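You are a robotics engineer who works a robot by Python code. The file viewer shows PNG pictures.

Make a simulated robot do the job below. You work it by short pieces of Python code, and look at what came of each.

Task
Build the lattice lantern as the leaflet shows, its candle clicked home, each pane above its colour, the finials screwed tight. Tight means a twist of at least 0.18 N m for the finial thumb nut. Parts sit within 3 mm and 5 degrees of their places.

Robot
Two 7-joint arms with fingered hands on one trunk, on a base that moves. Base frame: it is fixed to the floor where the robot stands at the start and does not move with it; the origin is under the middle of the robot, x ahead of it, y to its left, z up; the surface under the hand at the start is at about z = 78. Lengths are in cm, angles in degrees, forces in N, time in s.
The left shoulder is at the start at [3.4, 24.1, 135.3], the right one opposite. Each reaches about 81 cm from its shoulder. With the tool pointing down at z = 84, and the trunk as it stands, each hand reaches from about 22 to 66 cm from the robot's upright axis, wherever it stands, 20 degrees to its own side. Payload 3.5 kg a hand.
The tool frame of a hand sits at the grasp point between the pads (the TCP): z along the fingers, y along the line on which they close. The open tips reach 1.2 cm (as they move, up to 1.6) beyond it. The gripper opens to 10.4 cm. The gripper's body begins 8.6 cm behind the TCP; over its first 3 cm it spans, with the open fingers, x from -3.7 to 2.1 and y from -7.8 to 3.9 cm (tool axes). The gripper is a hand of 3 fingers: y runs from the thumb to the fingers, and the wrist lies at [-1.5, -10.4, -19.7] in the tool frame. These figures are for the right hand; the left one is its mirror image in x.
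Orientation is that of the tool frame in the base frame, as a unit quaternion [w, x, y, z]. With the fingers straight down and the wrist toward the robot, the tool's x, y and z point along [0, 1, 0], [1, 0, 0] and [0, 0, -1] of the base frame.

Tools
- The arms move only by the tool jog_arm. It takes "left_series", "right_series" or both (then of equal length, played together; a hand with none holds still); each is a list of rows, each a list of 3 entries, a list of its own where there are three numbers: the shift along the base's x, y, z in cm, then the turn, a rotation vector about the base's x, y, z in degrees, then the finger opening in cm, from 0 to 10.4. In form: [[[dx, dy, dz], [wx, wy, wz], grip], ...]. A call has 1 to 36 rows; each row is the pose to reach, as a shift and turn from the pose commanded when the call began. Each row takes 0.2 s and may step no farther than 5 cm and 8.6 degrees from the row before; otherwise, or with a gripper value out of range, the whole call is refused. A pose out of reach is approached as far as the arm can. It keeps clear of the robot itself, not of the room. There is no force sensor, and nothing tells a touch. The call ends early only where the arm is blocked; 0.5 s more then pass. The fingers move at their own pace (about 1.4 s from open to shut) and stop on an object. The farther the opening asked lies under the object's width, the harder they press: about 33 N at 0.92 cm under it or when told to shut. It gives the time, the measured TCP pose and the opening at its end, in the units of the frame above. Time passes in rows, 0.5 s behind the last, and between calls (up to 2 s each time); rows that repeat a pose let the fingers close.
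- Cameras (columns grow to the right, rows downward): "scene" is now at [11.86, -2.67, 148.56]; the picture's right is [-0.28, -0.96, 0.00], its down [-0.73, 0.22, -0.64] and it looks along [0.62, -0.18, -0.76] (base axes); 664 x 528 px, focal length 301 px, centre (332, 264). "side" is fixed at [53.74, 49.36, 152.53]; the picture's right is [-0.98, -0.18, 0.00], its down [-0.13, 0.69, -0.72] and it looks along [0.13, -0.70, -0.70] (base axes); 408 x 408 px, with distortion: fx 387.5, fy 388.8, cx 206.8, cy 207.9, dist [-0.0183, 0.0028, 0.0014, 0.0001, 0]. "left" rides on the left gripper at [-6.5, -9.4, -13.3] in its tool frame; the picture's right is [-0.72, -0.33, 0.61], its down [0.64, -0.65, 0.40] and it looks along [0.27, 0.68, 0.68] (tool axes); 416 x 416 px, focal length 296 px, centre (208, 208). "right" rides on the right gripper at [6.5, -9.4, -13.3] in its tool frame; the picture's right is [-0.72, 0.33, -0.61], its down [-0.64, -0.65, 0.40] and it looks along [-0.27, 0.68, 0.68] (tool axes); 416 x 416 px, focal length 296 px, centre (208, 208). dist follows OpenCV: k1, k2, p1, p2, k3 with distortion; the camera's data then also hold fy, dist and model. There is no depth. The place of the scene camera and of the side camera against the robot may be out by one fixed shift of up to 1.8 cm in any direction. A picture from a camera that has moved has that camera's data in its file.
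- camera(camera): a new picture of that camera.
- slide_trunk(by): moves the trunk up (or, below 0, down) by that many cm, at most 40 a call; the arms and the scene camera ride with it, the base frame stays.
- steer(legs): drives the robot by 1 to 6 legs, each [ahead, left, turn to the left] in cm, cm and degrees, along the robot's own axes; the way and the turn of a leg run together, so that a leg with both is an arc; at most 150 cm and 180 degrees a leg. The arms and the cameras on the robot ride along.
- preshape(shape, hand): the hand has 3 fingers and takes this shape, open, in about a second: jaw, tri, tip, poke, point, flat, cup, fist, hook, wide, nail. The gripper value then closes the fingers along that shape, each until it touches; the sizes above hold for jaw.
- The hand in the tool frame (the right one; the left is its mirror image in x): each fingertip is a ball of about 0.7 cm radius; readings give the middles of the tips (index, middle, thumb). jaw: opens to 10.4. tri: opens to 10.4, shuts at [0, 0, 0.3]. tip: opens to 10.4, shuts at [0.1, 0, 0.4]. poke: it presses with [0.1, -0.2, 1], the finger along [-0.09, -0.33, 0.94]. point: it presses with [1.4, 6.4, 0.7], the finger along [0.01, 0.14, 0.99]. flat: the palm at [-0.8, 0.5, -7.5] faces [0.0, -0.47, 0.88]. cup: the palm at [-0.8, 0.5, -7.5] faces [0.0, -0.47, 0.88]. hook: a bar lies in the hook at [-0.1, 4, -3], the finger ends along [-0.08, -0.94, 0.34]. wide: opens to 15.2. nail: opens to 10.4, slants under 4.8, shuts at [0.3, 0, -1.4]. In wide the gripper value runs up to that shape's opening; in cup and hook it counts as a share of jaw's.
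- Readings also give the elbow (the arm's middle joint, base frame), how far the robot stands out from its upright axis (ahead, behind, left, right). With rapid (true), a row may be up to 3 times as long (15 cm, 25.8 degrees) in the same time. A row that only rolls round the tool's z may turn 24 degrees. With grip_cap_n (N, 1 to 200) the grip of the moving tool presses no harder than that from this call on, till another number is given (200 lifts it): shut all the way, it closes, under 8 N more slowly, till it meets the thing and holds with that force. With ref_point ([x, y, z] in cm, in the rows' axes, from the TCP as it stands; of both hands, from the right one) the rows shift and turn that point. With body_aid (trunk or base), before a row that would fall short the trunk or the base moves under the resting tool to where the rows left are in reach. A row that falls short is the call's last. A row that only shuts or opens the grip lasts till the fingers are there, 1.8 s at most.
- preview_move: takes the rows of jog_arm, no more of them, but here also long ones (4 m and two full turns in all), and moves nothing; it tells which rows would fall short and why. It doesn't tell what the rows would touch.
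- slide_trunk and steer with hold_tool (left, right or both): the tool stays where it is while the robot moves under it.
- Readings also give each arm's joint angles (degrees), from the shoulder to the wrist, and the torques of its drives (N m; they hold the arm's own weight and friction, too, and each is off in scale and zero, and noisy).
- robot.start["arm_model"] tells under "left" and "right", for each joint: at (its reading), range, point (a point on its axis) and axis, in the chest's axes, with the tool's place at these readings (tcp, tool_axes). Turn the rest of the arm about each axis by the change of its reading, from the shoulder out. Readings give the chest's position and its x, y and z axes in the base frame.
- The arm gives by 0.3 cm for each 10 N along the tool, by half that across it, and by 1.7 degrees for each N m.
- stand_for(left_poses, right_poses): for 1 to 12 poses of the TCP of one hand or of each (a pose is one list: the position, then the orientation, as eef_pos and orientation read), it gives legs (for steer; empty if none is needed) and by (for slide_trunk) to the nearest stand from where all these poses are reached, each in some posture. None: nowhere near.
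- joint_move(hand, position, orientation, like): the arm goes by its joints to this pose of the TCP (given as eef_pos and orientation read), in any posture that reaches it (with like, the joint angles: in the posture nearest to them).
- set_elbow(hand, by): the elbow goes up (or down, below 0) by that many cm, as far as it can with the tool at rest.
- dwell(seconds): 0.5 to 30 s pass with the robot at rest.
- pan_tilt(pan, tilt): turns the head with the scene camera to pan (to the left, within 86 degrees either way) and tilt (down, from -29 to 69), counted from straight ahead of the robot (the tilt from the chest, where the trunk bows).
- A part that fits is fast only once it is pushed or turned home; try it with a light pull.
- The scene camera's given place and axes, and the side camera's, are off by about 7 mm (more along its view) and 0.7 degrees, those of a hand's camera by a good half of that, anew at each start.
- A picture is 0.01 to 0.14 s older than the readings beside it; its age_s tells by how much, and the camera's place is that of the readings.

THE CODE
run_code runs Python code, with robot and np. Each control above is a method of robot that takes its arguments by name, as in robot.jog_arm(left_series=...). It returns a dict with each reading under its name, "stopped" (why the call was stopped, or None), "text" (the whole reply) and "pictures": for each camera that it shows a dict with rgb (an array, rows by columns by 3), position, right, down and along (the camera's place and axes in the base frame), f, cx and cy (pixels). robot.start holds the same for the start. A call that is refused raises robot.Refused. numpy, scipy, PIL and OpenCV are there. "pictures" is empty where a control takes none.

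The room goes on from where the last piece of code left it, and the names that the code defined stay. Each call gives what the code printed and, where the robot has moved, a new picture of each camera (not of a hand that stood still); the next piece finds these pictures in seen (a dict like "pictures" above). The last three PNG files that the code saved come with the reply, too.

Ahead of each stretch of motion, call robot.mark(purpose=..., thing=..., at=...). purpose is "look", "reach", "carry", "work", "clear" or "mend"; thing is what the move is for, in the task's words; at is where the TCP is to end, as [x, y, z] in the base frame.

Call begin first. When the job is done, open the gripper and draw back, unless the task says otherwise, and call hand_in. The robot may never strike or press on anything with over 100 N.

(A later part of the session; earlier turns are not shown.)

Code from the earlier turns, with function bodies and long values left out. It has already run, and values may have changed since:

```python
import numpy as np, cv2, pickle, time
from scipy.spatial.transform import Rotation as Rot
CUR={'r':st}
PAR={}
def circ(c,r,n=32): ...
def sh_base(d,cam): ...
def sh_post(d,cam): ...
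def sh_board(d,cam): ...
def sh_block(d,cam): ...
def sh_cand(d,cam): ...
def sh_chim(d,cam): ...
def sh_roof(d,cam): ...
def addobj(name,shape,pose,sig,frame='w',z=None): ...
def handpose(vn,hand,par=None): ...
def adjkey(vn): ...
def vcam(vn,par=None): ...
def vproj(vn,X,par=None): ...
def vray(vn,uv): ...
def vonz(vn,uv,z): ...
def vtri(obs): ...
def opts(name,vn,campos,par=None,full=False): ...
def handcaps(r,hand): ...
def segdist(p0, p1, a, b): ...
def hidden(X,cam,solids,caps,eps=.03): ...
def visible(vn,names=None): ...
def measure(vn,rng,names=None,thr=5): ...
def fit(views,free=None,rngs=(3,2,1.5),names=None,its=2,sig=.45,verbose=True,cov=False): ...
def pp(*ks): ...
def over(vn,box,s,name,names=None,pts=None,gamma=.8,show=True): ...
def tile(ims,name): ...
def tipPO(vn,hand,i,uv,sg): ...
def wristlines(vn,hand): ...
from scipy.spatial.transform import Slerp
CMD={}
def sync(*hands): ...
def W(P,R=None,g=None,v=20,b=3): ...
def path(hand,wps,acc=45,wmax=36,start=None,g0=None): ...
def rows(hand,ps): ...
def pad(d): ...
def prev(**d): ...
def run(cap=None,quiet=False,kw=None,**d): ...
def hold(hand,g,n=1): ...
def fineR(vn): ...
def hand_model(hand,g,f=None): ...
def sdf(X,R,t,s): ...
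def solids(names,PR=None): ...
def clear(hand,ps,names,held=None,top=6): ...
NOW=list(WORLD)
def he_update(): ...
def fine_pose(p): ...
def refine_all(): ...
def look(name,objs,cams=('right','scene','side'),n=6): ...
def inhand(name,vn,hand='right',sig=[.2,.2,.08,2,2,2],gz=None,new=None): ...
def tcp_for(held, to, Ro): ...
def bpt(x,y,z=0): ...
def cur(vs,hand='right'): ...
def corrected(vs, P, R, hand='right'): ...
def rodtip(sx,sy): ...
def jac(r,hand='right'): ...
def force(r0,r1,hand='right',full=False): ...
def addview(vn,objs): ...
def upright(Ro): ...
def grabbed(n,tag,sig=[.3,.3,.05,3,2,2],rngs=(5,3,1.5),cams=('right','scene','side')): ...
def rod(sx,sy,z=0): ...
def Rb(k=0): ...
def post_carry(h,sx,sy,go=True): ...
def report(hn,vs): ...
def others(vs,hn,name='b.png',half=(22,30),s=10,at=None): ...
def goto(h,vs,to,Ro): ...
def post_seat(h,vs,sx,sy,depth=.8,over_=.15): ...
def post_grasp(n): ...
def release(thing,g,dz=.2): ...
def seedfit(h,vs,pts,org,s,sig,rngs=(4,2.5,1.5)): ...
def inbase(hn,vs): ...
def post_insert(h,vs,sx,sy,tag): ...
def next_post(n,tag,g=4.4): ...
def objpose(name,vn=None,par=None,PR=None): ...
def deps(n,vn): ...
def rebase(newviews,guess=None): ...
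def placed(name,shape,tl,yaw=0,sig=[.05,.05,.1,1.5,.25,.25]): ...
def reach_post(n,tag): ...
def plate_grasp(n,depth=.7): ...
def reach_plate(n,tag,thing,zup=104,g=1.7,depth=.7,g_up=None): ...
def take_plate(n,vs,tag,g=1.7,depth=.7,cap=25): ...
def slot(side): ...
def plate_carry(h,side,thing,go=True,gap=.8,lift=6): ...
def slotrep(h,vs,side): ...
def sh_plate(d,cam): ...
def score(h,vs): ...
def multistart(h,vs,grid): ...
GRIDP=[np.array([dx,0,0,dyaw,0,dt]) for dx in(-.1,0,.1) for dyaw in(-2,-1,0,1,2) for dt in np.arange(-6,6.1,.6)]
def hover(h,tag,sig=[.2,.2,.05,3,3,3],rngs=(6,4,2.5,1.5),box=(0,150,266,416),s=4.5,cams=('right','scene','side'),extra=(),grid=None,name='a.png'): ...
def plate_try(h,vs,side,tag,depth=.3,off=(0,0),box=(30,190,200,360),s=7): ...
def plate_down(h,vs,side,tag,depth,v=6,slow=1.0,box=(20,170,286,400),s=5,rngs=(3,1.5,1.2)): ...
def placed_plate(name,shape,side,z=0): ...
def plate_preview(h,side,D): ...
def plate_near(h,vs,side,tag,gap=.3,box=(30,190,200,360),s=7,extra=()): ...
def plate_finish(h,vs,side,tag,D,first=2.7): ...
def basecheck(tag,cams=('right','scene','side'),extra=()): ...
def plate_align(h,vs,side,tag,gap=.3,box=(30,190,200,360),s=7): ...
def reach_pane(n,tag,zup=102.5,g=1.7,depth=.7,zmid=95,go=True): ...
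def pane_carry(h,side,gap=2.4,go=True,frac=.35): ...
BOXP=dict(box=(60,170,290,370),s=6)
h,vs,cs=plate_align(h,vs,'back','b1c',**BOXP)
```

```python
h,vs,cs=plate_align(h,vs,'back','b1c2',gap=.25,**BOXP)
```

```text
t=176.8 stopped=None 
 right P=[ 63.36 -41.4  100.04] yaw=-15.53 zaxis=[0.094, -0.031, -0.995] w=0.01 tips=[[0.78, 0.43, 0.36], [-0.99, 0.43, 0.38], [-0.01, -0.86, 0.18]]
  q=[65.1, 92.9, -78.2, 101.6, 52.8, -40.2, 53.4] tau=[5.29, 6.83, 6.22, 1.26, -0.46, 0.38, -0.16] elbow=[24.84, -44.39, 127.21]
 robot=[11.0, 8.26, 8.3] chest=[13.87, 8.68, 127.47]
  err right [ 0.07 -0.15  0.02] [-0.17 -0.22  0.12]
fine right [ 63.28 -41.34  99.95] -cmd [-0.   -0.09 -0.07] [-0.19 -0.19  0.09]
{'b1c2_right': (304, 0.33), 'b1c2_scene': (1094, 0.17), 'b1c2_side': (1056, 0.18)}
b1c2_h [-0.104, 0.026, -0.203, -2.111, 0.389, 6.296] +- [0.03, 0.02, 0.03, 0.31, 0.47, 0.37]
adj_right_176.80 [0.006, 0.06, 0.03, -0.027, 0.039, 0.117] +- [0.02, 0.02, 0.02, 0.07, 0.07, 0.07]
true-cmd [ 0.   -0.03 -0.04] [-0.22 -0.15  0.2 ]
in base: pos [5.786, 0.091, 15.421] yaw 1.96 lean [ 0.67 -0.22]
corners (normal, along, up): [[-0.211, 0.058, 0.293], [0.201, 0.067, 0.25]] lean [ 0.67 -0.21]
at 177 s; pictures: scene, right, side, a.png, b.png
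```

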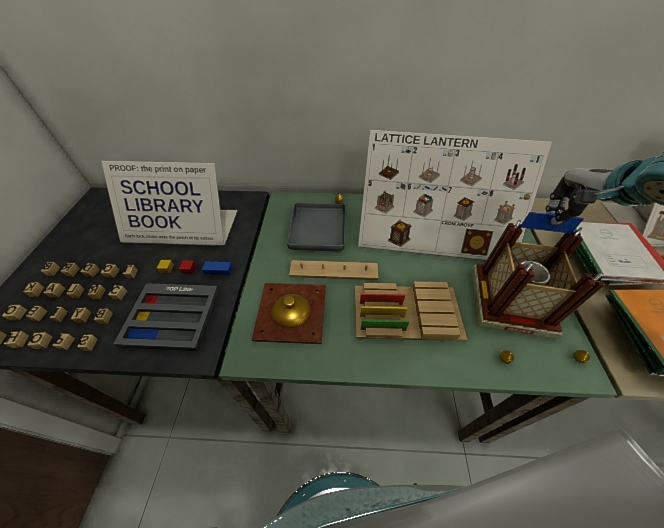

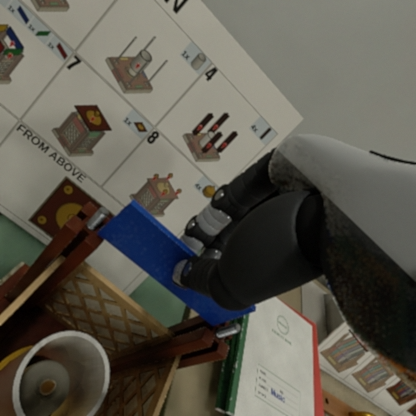

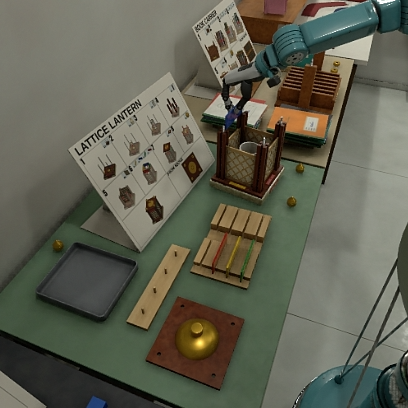

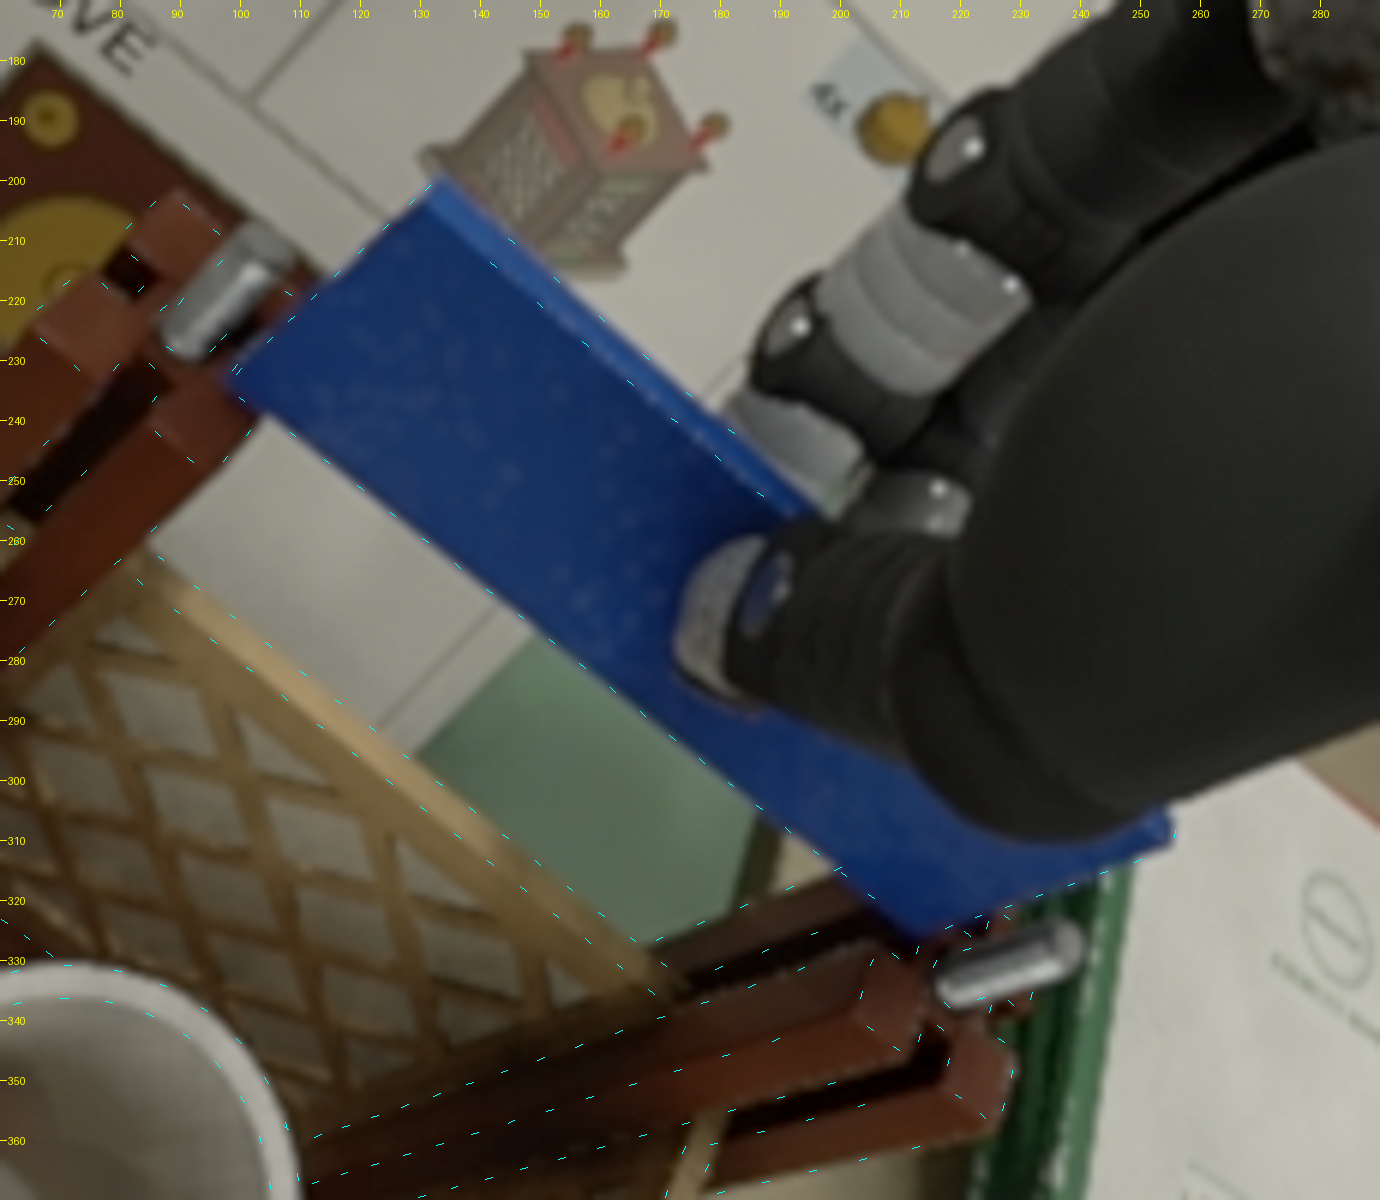

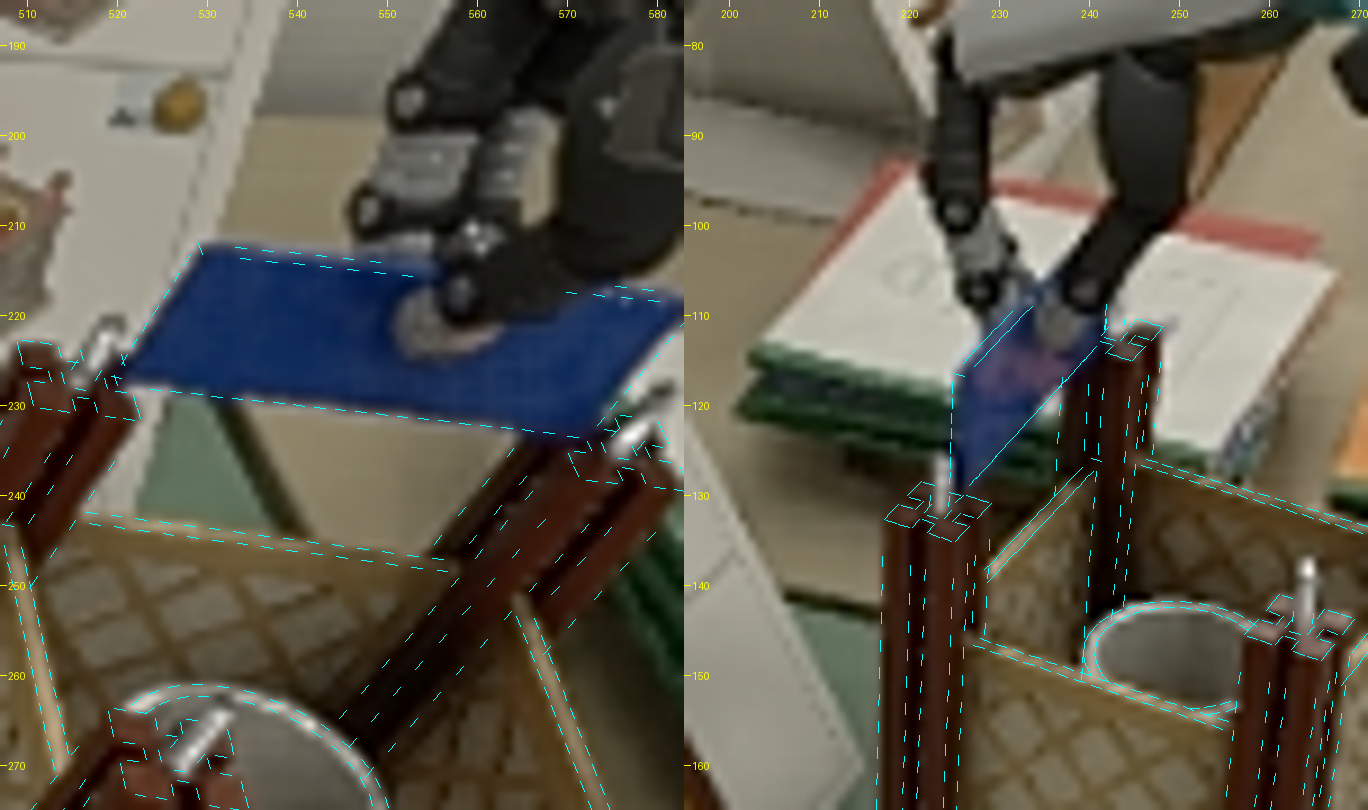

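```python
PAR[h][3]+=.3
h,vs,cs=plate_align(h,vs,'back','b1c3',gap=.2,**BOXP)
```

```text
t=177.6 stopped=None 
 right P=[ 63.21 -41.3   99.96] yaw=-18.15 zaxis=[0.098, -0.037, -0.994] w=0.01 tips=[[0.34, 0.56, 0.36], [-0.95, 0.21, 0.39], [-0.01, -0.86, 0.18]]
  q=[64.9, 92.7, -78.3, 102.7, 49.5, -42.1, 58.5] tau=[5.61, 6.87, 6.71, 1.03, -0.49, 0.31, -0.13] elbow=[24.84, -44.39, 127.21]
 robot=[11.0, 8.26, 8.3] chest=[13.86, 8.68, 127.47]
  err right [-0.03 -0.01  0.01] [ 0.15 -0.    0.13]
fine right [ 63.22 -41.48 100.  ] -cmd [-0.02 -0.19  0.05] [ 0.17 -0.03  0.13]
{'b1c3_right': (280, 0.32), 'b1c3_scene': (1085, 0.17), 'b1c3_side': (1044, 0.17)}
b1c3_h [-0.175, -0.101, -0.198, -7.333, 1.183, 5.397] +- [0.04, 0.03, 0.04, 0.67, 0.65, 0.87]
adj_right_177.60 [-0.01, 0.164, -0.049, -0.025, -0.006, 0.05] +- [0.02, 0.01, 0.02, 0.07, 0.07, 0.07]
true-cmd [-0.03 -0.02 -0.  ] [ 0.14 -0.04  0.18]
in base: pos [5.738, -0.01, 15.386] yaw -5.87 lean [-0.83 -1.62]
corners (normal, along, up): [[0.43, -0.064, 0.387], [-0.536, -0.014, 0.087]] lean [-0.82 -1.62]
at 178 s; pictures: scene, side, a.png, b.png
```

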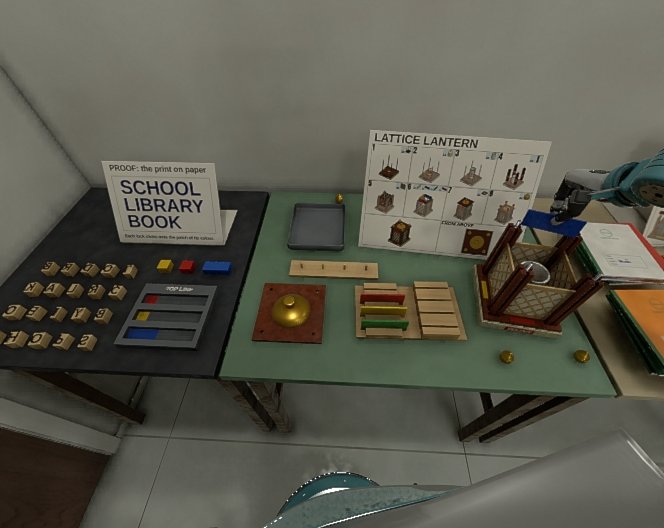

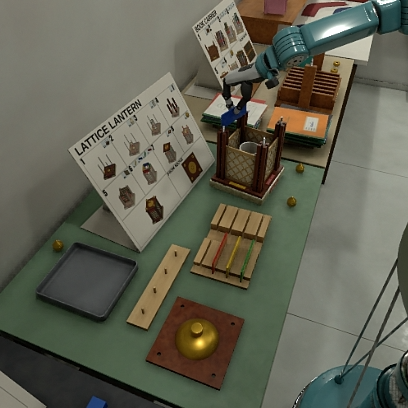

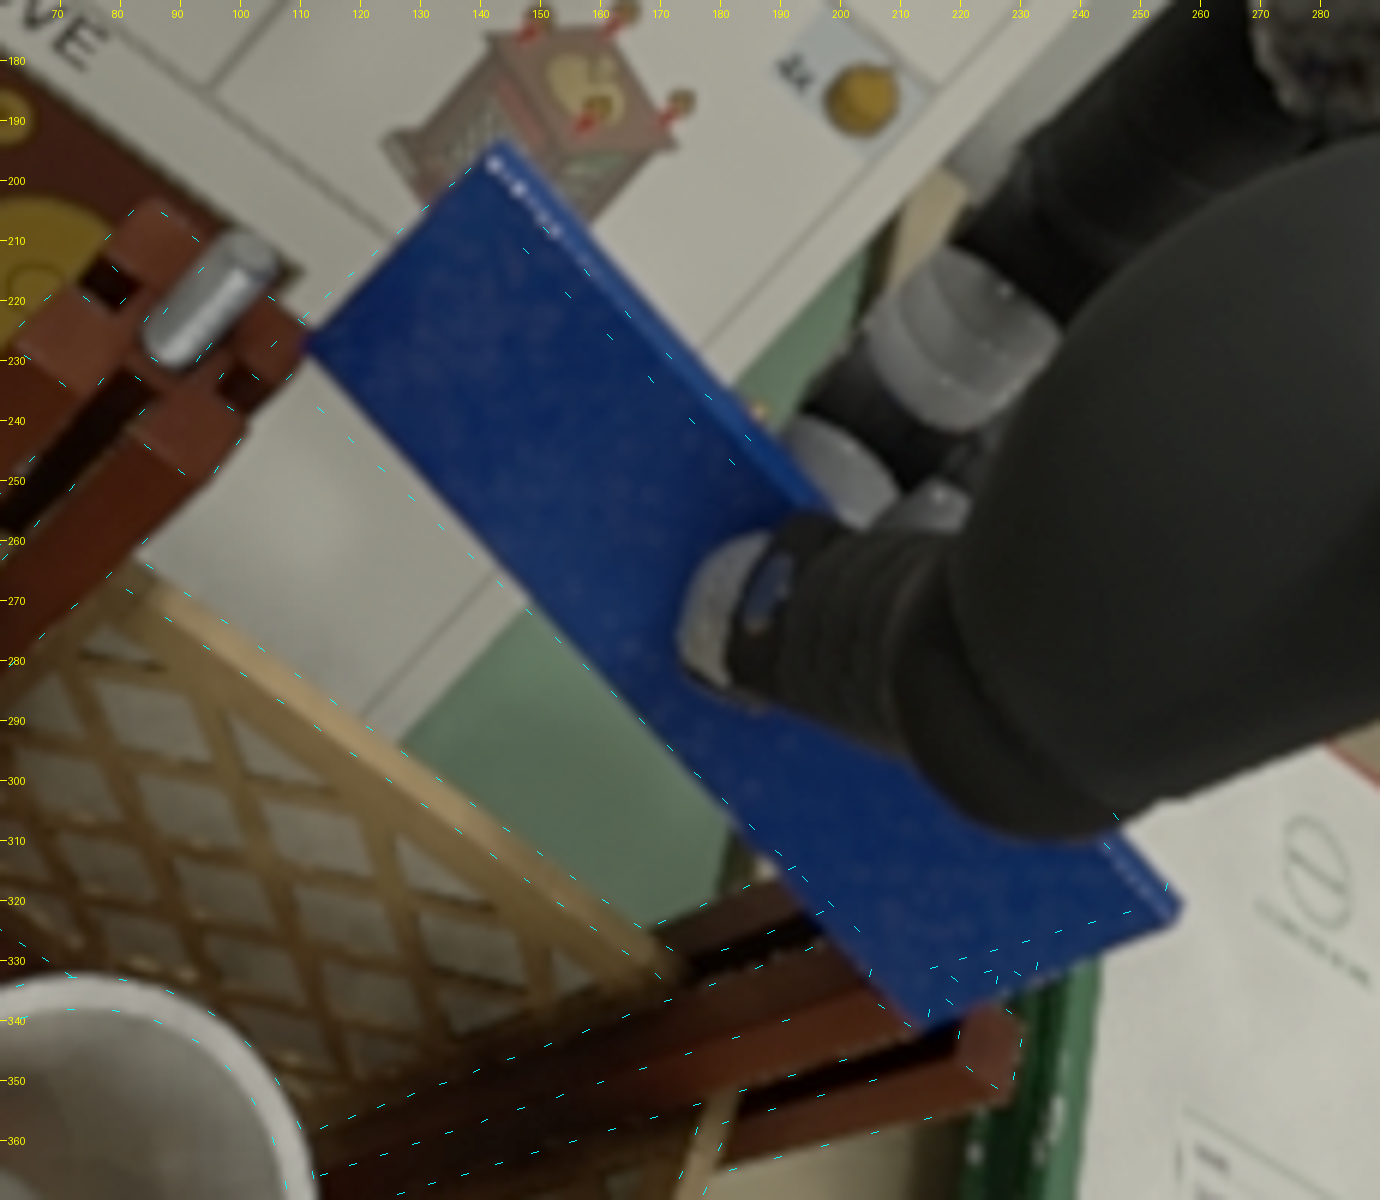

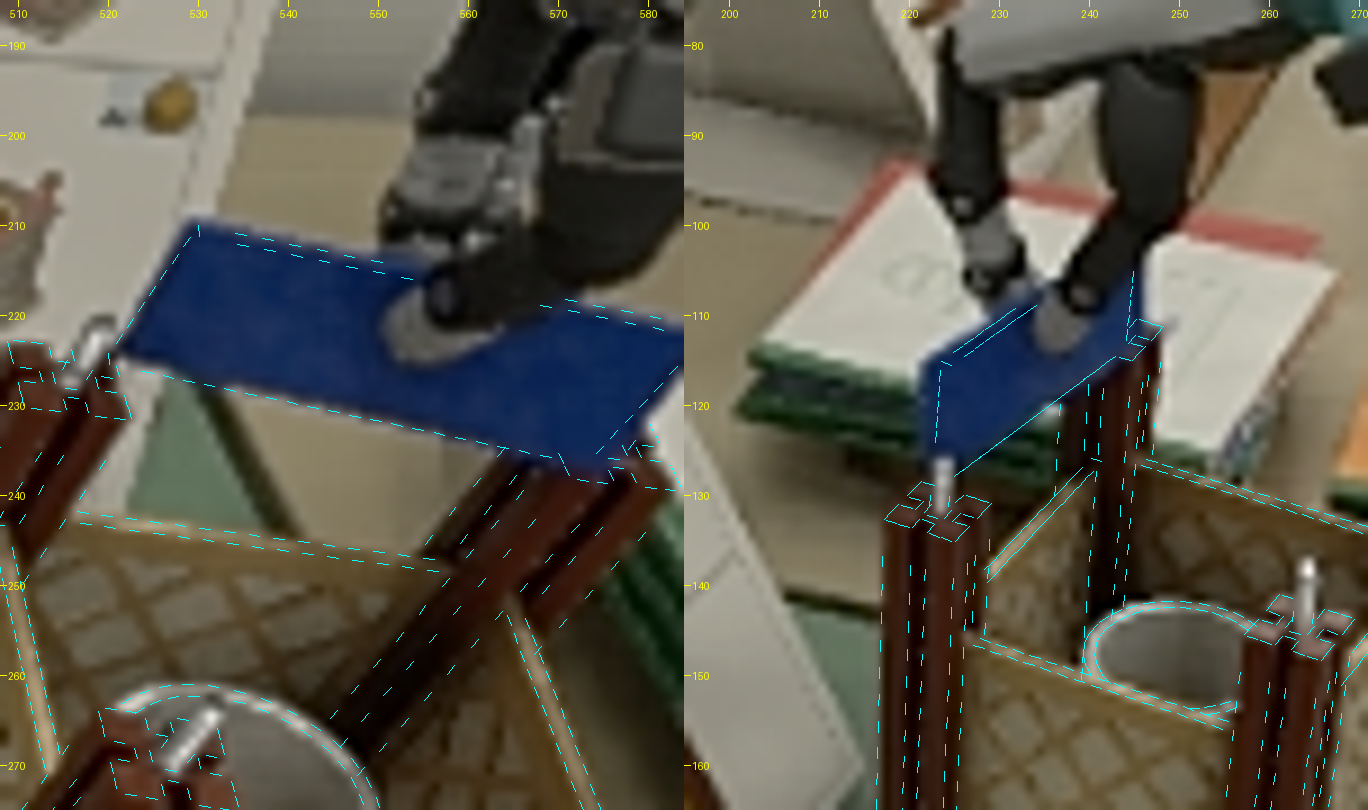

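```python
GRIDW=[np.array([0,0,0,y,0,t]) for y in np.arange(-10,10.1,1.0) for t in np.arange(-4,4.1,2)]
h,vs=hover(h,'b1c4',sig=[.2,.2,.05,6,1.5,4],rngs=(3,2,1.5,1.2),grid=GRIDW,**BOXP); slotrep(h,vs,'back')
print(CUR['r']['text'])
```

```text
fine right [ 63.22 -41.48 100.  ] -cmd [-0.02 -0.19  0.05] [ 0.17 -0.03  0.13]
{'b1c4_right': (307, 0.28), 'b1c4_scene': (1088, 0.16), 'b1c4_side': (1045, 0.18)}
b1c4_h [-0.083, -0.139, -0.178, -13.384, -1.998, 6.837] +- [0.03, 0.02, 0.04, 0.47, 0.6, 0.38]
adj_right_177.60 [-0.005, 0.164, -0.064, -0.042, -0.001, 0.058] +- [0.02, 0.01, 0.02, 0.07, 0.07, 0.07]
true-cmd [-0.02 -0.02 -0.02] [ 0.13 -0.03  0.18]
in base: pos [5.728, -0.174, 15.4] yaw -12.03 lean [1.02 0.66]
corners (normal, along, up): [[0.962, -0.307, 0.175], [-1.084, -0.098, 0.327]] lean [1.02 0.67]
time: 177.6
left_eef_pos: [45.96, 58.19, 99.81]
left_orientation: [0.106, 0.599, 0.782, 0.137]
left_width: 10.37
left_shape: jaw
left_fingertips: [[-0.56, 5.81, 0.27], [1.05, 5.89, 0.51], [-0.03, -5.93, 0.21]]
left_joint angles: [-18.4, 39.7, 28.9, 127.4, 37.0, -57.1, 14.0]
left_joint torques: [3.55, 7.34, 4.27, 3.58, -0.28, 0.8, 0.19]
left_elbow: [3.57, 52.24, 105.84]
right_eef_pos: [63.21, -41.3, 99.96]
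right_orientation: [0.044, 0.809, 0.586, 0.029]
right_width: 0.01
right_shape: jaw
right_fingertips: [[0.34, 0.56, 0.36], [-0.95, 0.21, 0.39], [-0.01, -0.86, 0.18]]
right_joint angles: [64.9, 92.7, -78.3, 102.7, 49.5, -42.1, 58.5]
right_joint torques: [5.61, 6.87, 6.71, 1.03, -0.49, 0.31, -0.13]
right_elbow: [24.84, -44.39, 127.21]
right joints allow a turn about the tool's z of: [160.0, -20.0]
trunk travel left (down, up): [-36.8, 38.6]
robot x, y, heading: [11.0, 8.26, 8.3]
stands out: [48.3, 24.0, 51.6, 61.0]
chest position: [13.86, 8.68, 127.47]
chest axes: [[0.987, 0.1399, -0.0793], [-0.1404, 0.9901, 0.0], [0.0785, 0.0111, 0.9969]]
head pan, tilt: [-16.5, 49.9]
at 178 s; pictures: a.png
```

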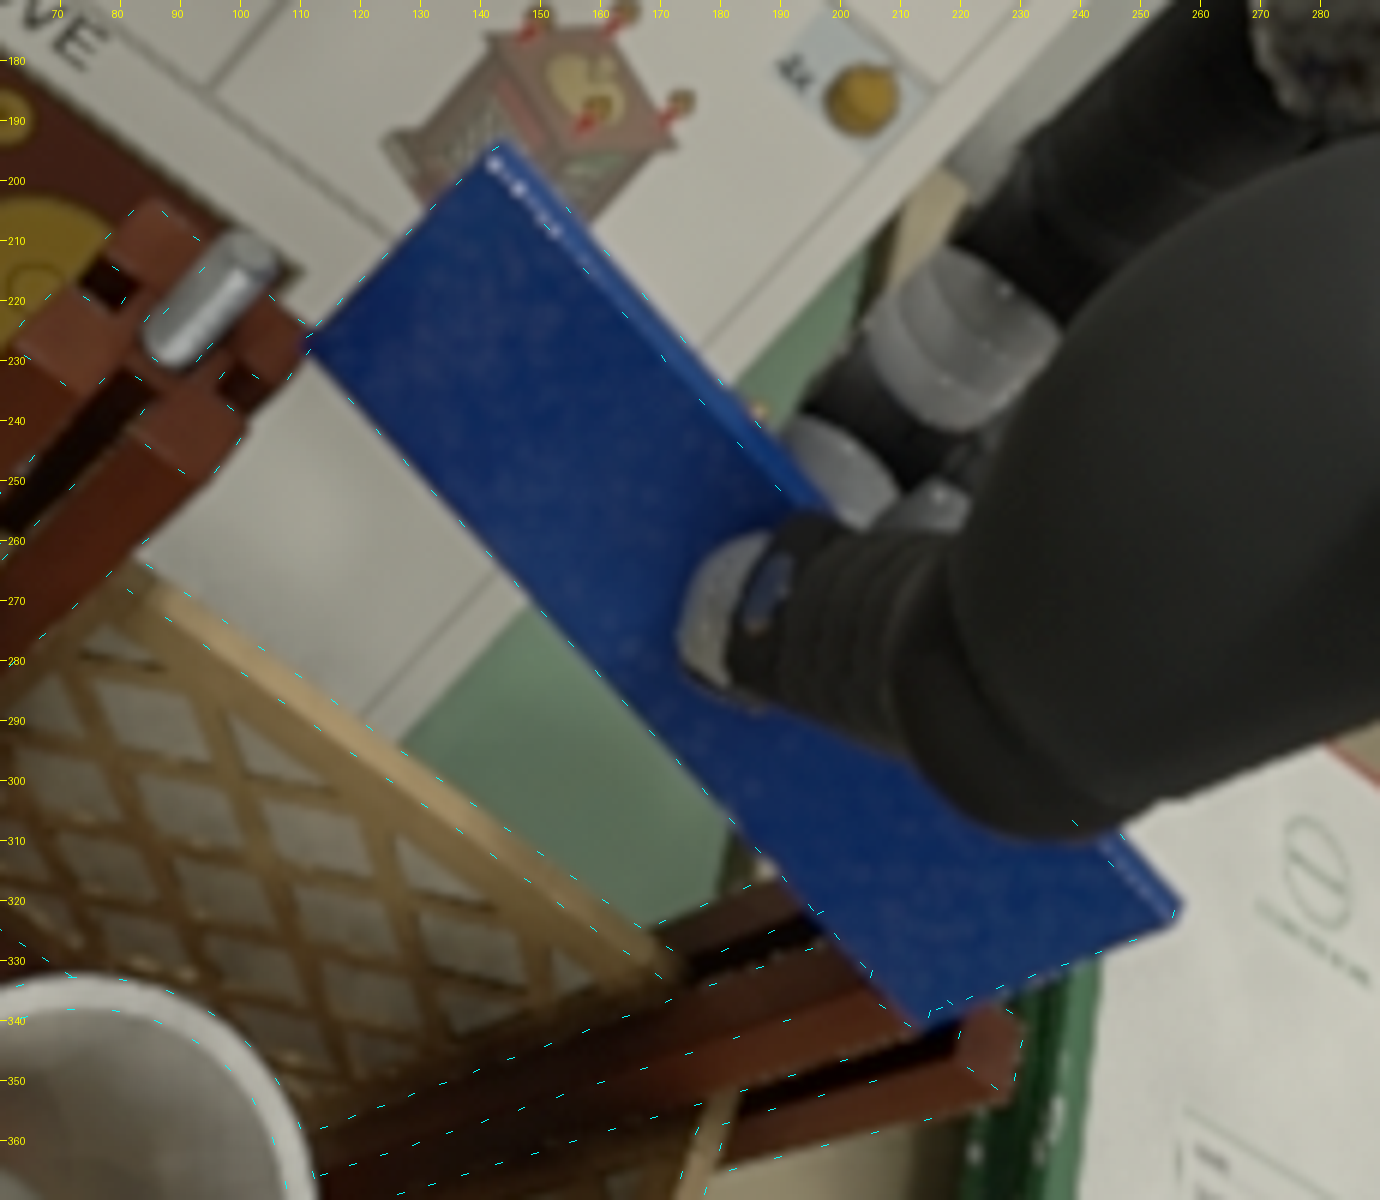

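```python
def plate_align(h,vs,side,tag,gap=.3,box=(60,170,290,370),s=6,cap=None,grid=GRIDW,oth=False):
    c,Rs=slot(side); Pt,Rt=goto(h,vs,c+[0,0,gap],Rs); P0=CMD['right'][0]
    r=run(right=path('right',[W([Pt[0],Pt[1],max(Pt[2],Pt[2]*.15+P0[2]*.85)],Rt,v=2.5,b=.3),W(Pt,v=2.5)] if P0[2]-Pt[2]>.5 else [W(Pt,Rt,v=2)],wmax=14),cap=cap)
    h,vs=hover(h,tag,sig=[.2,.2,.05,6,1.5,4],rngs=(3,2,1.5,1.2),box=box,s=s,grid=grid); cs=slotrep(h,vs,side)
    if oth: others(vs,h,half=(38,45),s=9)
    return h,vs,cs
h,vs,cs=plate_align(h,vs,'back','b1c5',gap=.35,cap=10)
```

```text
t=179.7 stopped=None 
 right P=[ 63.36 -41.3  100.02] yaw=-6.77 zaxis=[0.128, -0.009, -0.992] w=0.06 tips=[[0.61, 0.58, 0.39], [-1.05, 0.35, 0.44], [0.03, -0.9, 0.2]]
  q=[63.4, 94.5, -78.2, 99.6, 61.3, -31.0, 39.4] tau=[4.69, 7.44, 6.35, 0.75, -0.21, 0.68, -0.2] elbow=[24.15, -44.52, 127.65]
 robot=[11.0, 8.26, 8.3] chest=[13.87, 8.67, 127.47]
  err right [ 0.09 -0.18 -0.03] [ 0.09 -0.26 -0.05]
fine right [ 63.36 -41.32 100.12] -cmd [ 0.1  -0.21  0.07] [ 0.06 -0.25 -0.13]
{'b1c5_right': (328, 0.27), 'b1c5_scene': (1090, 0.17), 'b1c5_side': (1058, 0.18)}
b1c5_h [-0.13, -0.022, -0.177, -8.101, -0.303, 5.796] +- [0.03, 0.02, 0.04, 0.34, 0.47, 0.38]
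adj_right_179.70 [-0.082, 0.14, -0.12, 0.06, -0.001, -0.034] +- [0.02, 0.01, 0.02, 0.07, 0.07, 0.07]
true-cmd [ 0.01 -0.07 -0.05] [ 0.12 -0.25 -0.16]
in base: pos [5.845, 0.175, 15.46] yaw 4.60 lean [-1.34 -1.22]
corners (normal, along, up): [[-0.389, 0.127, 0.409], [0.495, 0.167, 0.213]] lean [-1.33 -1.23]
at 180 s; pictures: scene, right, side, a.png
```

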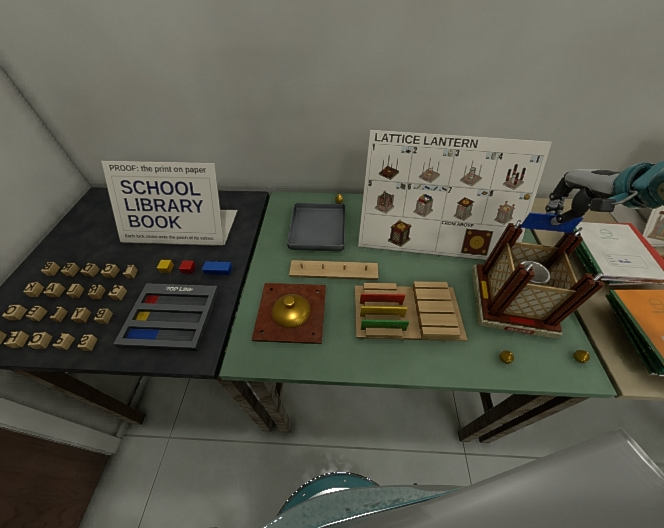

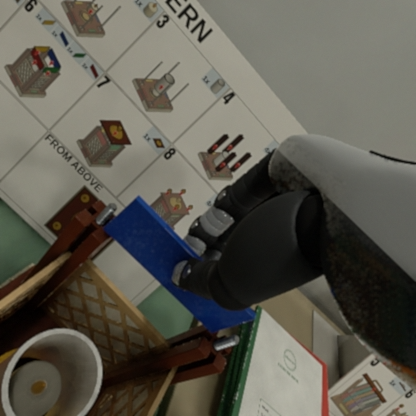

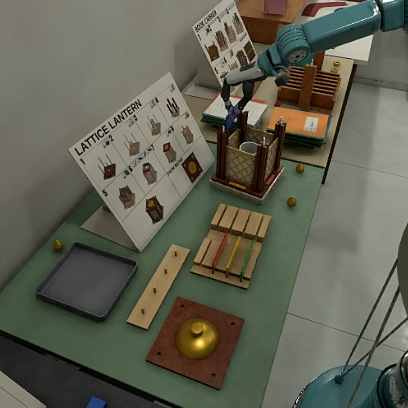

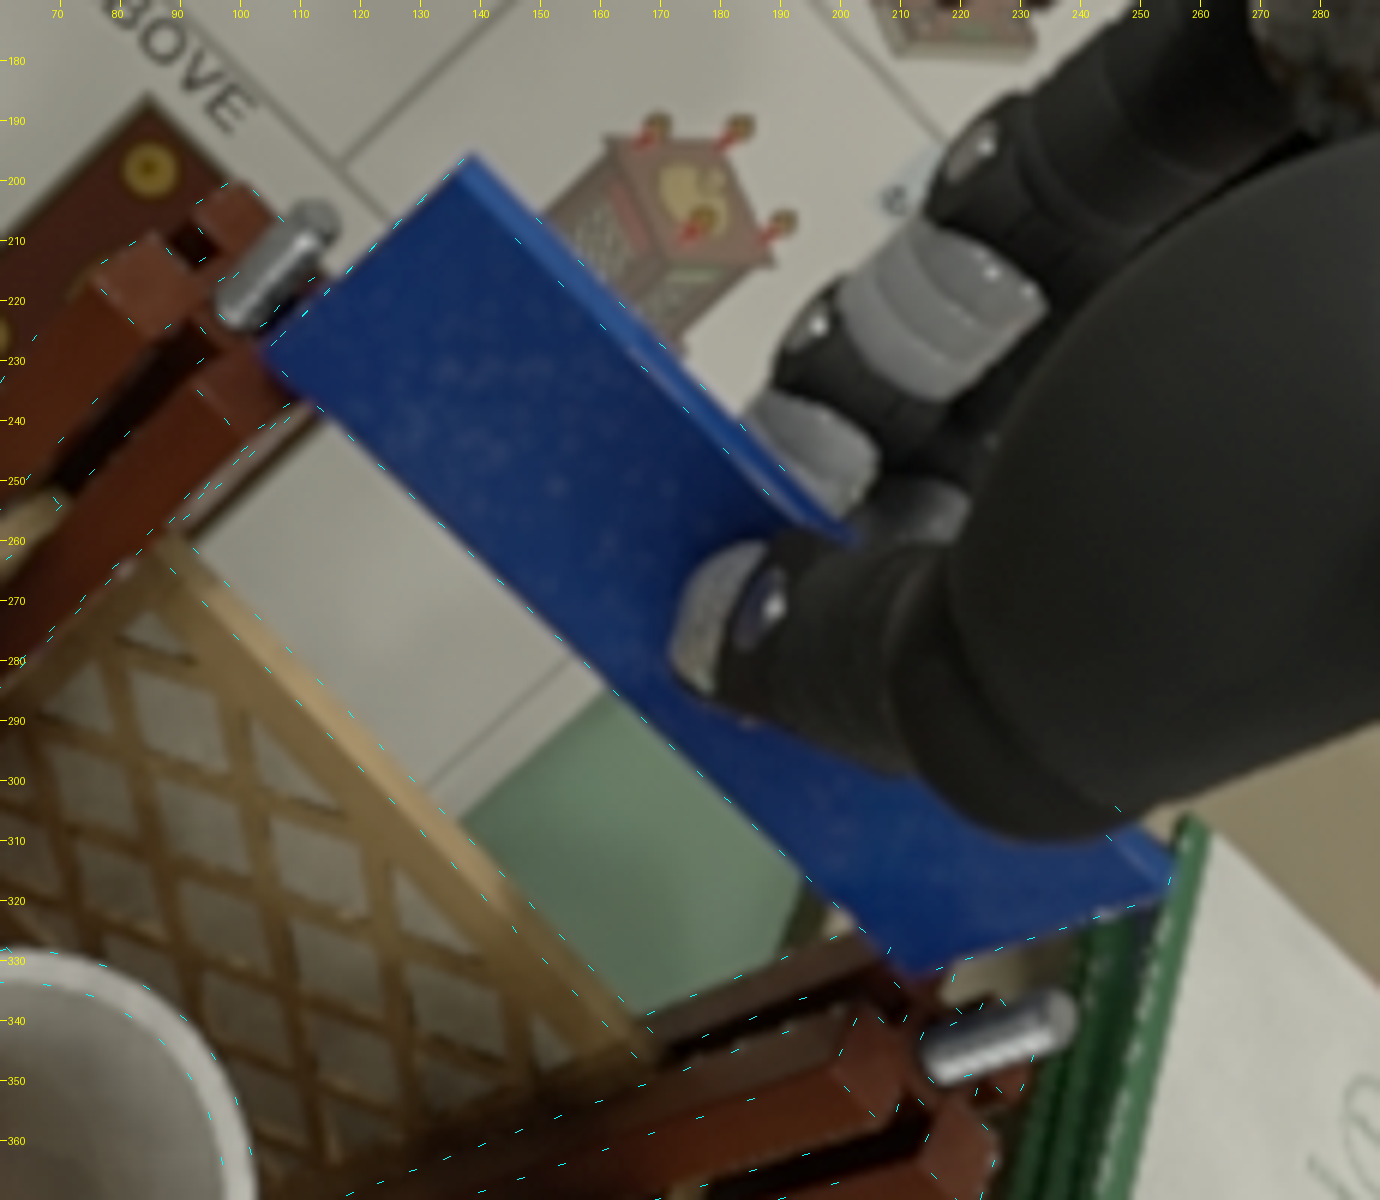

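```python
h,vs,cs=plate_align(h,vs,'back','b1c6',gap=.22)
```

```text
t=180.8 stopped=None 
 right P=[ 63.16 -41.3   99.94] yaw=-11.50 zaxis=[0.093, -0.032, -0.995] w=0.07 tips=[[0.61, 0.58, 0.39], [-1.05, 0.35, 0.44], [0.03, -0.9, 0.2]]
  q=[63.8, 93.2, -77.4, 100.6, 56.2, -37.4, 47.2] tau=[5.87, 6.66, 6.53, 0.65, -0.49, 0.44, -0.08] elbow=[24.52, -44.65, 127.18]
 robot=[11.0, 8.26, 8.3] chest=[13.87, 8.68, 127.47]
  err right [-0.11 -0.09 -0.02] [-0.08 -0.05  0.08]
fine right [ 63.27 -41.29  99.95] -cmd [ 0.   -0.08 -0.01] [ 0.03 -0.03 -0.03]
{'b1c6_right': (322, 0.3), 'b1c6_scene': (1091, 0.17), 'b1c6_side': (1050, 0.17)}
b1c6_h [-0.139, -0.009, -0.171, -7.444, 0.341, 5.779] +- [0.03, 0.02, 0.04, 0.35, 0.52, 0.37]
adj_right_180.80 [-0.064, 0.001, -0.079, -0.046, -0.003, 0.1] +- [0.02, 0.01, 0.02, 0.07, 0.07, 0.07]
true-cmd [-0.06 -0.08 -0.09] [-0.02 -0.04  0.07]
in base: pos [5.7, 0.023, 15.339] yaw 0.53 lean [ 0.16 -0.39]
corners (normal, along, up): [[-0.171, -0.006, 0.224], [-0.01, -0.005, 0.155]] lean [ 0.16 -0.39]
at 181 s; pictures: scene, right, side, a.png
```

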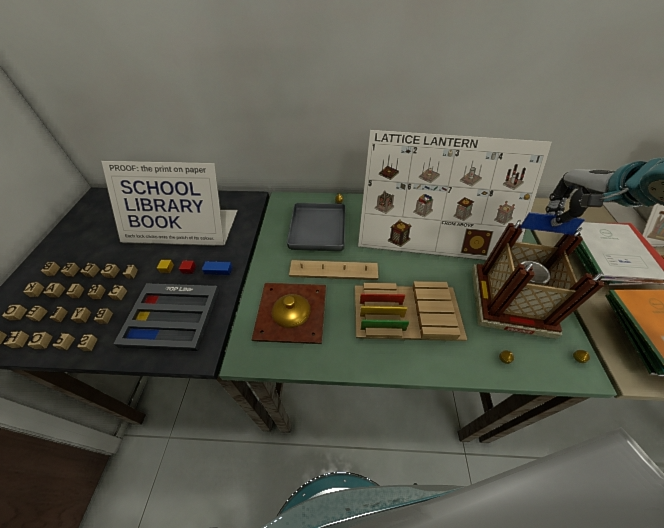

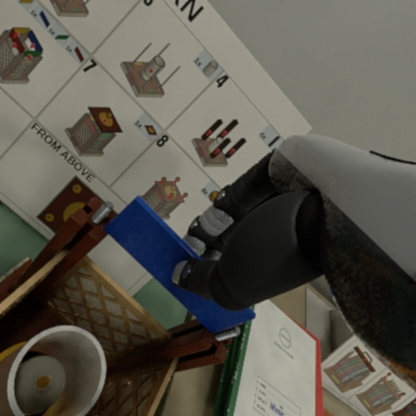

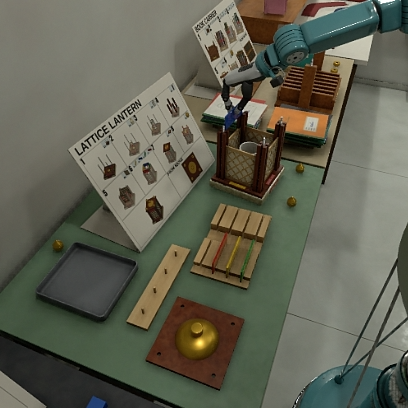

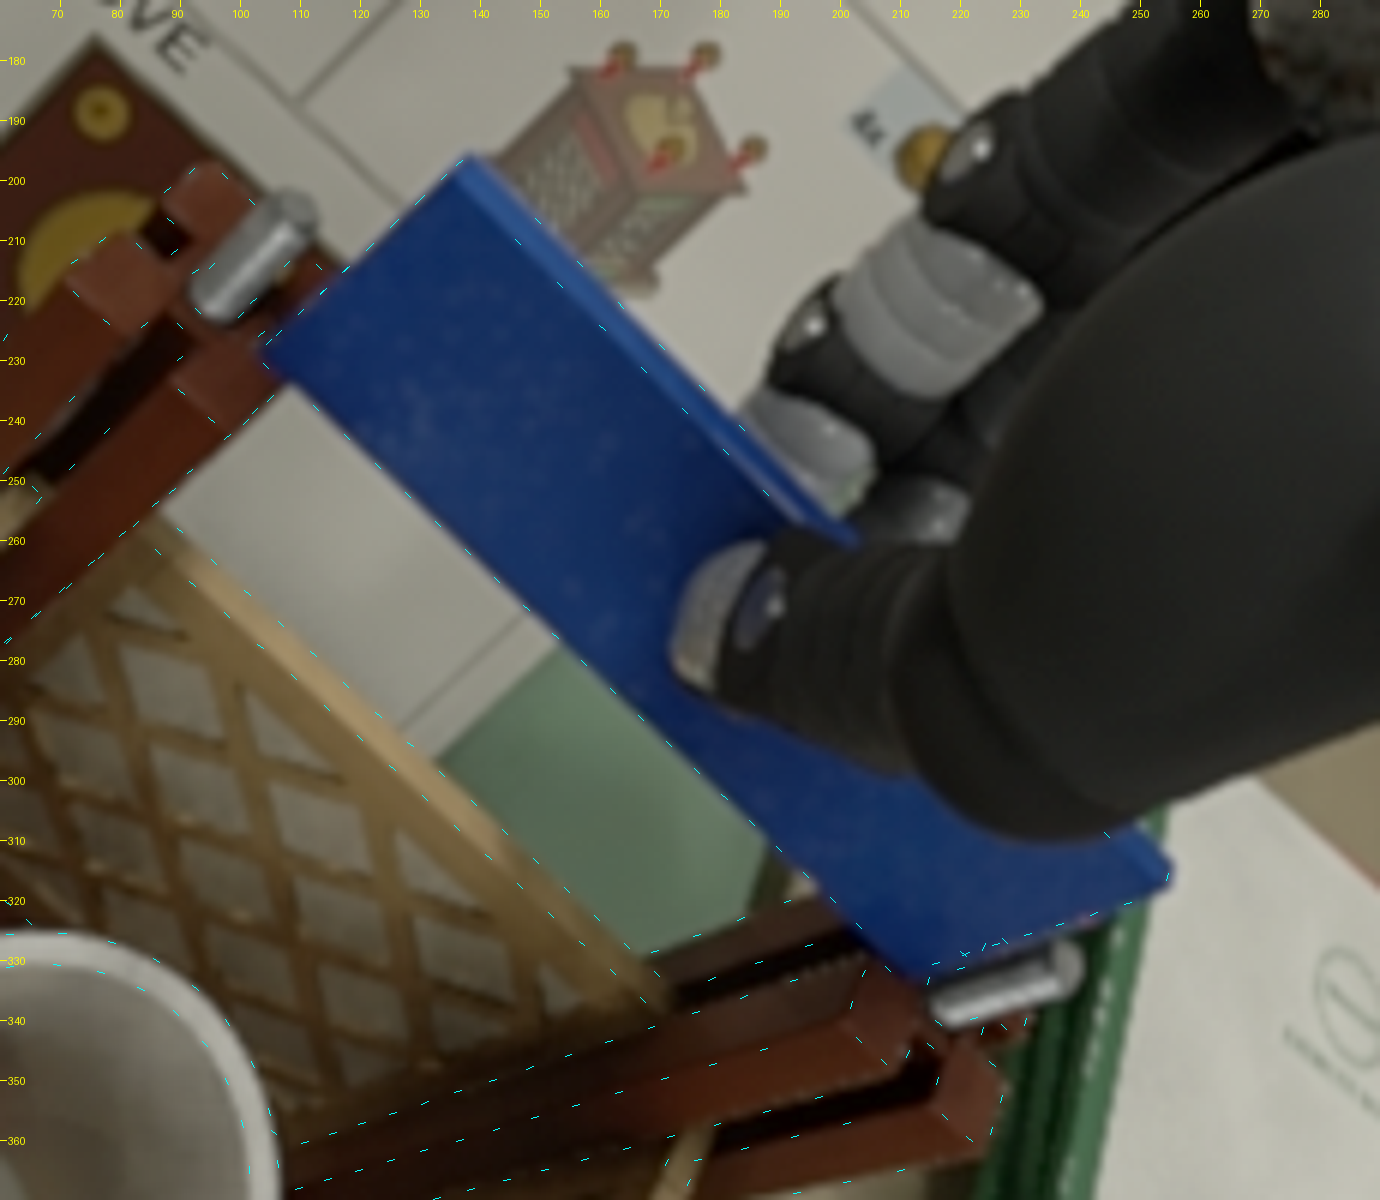

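```python
PAR[h][:]=(PAR['b1c5_h']+PAR['b1c6_h'])/2
h,vs,cs=plate_try(h,vs,'back','b1d',**BOXP)
```

```text
t=181.7 stopped=None 
 right P=[ 63.37 -41.28  99.36] yaw=-12.15 zaxis=[0.101, -0.036, -0.994] w=0.09 tips=[[0.61, 0.58, 0.39], [-1.05, 0.35, 0.44], [0.03, -0.9, 0.2]]
  q=[63.4, 92.9, -77.9, 100.6, 54.0, -36.8, 49.5] tau=[5.33, 6.64, 6.34, 0.55, -0.43, 0.55, -0.12] elbow=[24.45, -44.57, 127.24]
 robot=[11.0, 8.26, 8.3] chest=[13.87, 8.67, 127.47]
  err right [ 0.02 -0.08 -0.11] [-0.12 -0.41 -0.01]
F [ 0.72  0.12 -0.95]
fine right [ 63.3  -41.29  99.4 ] -cmd [-0.05 -0.08 -0.08] [-0.04 -0.36  0.06]
{'b1d_right': (302, 0.24), 'b1d_scene': (1081, 0.16), 'b1d_side': (1049, 0.17)}
b1d_h [-0.148, -0.003, -0.144, -7.33, -0.329, 5.495] +- [0.03, 0.02, 0.05, 0.35, 0.48, 0.36]
adj_right_181.70 [0.066, -0.003, 0.03, -0.033, 0.0, 0.043] +- [0.02, 0.01, 0.02, 0.07, 0.08, 0.07]
true-cmd [ 0.02 -0.09 -0.05] [-0.07 -0.36  0.1 ]
in base: pos [5.889, 0.038, 14.918] yaw 0.08 lean [-0.62  0.33]
corners (normal, along, up): [[0.059, 0.01, -0.26], [0.139, 0.011, -0.202]] lean [-0.62  0.33]
at 182 s; pictures: scene, right, side, a.png
```

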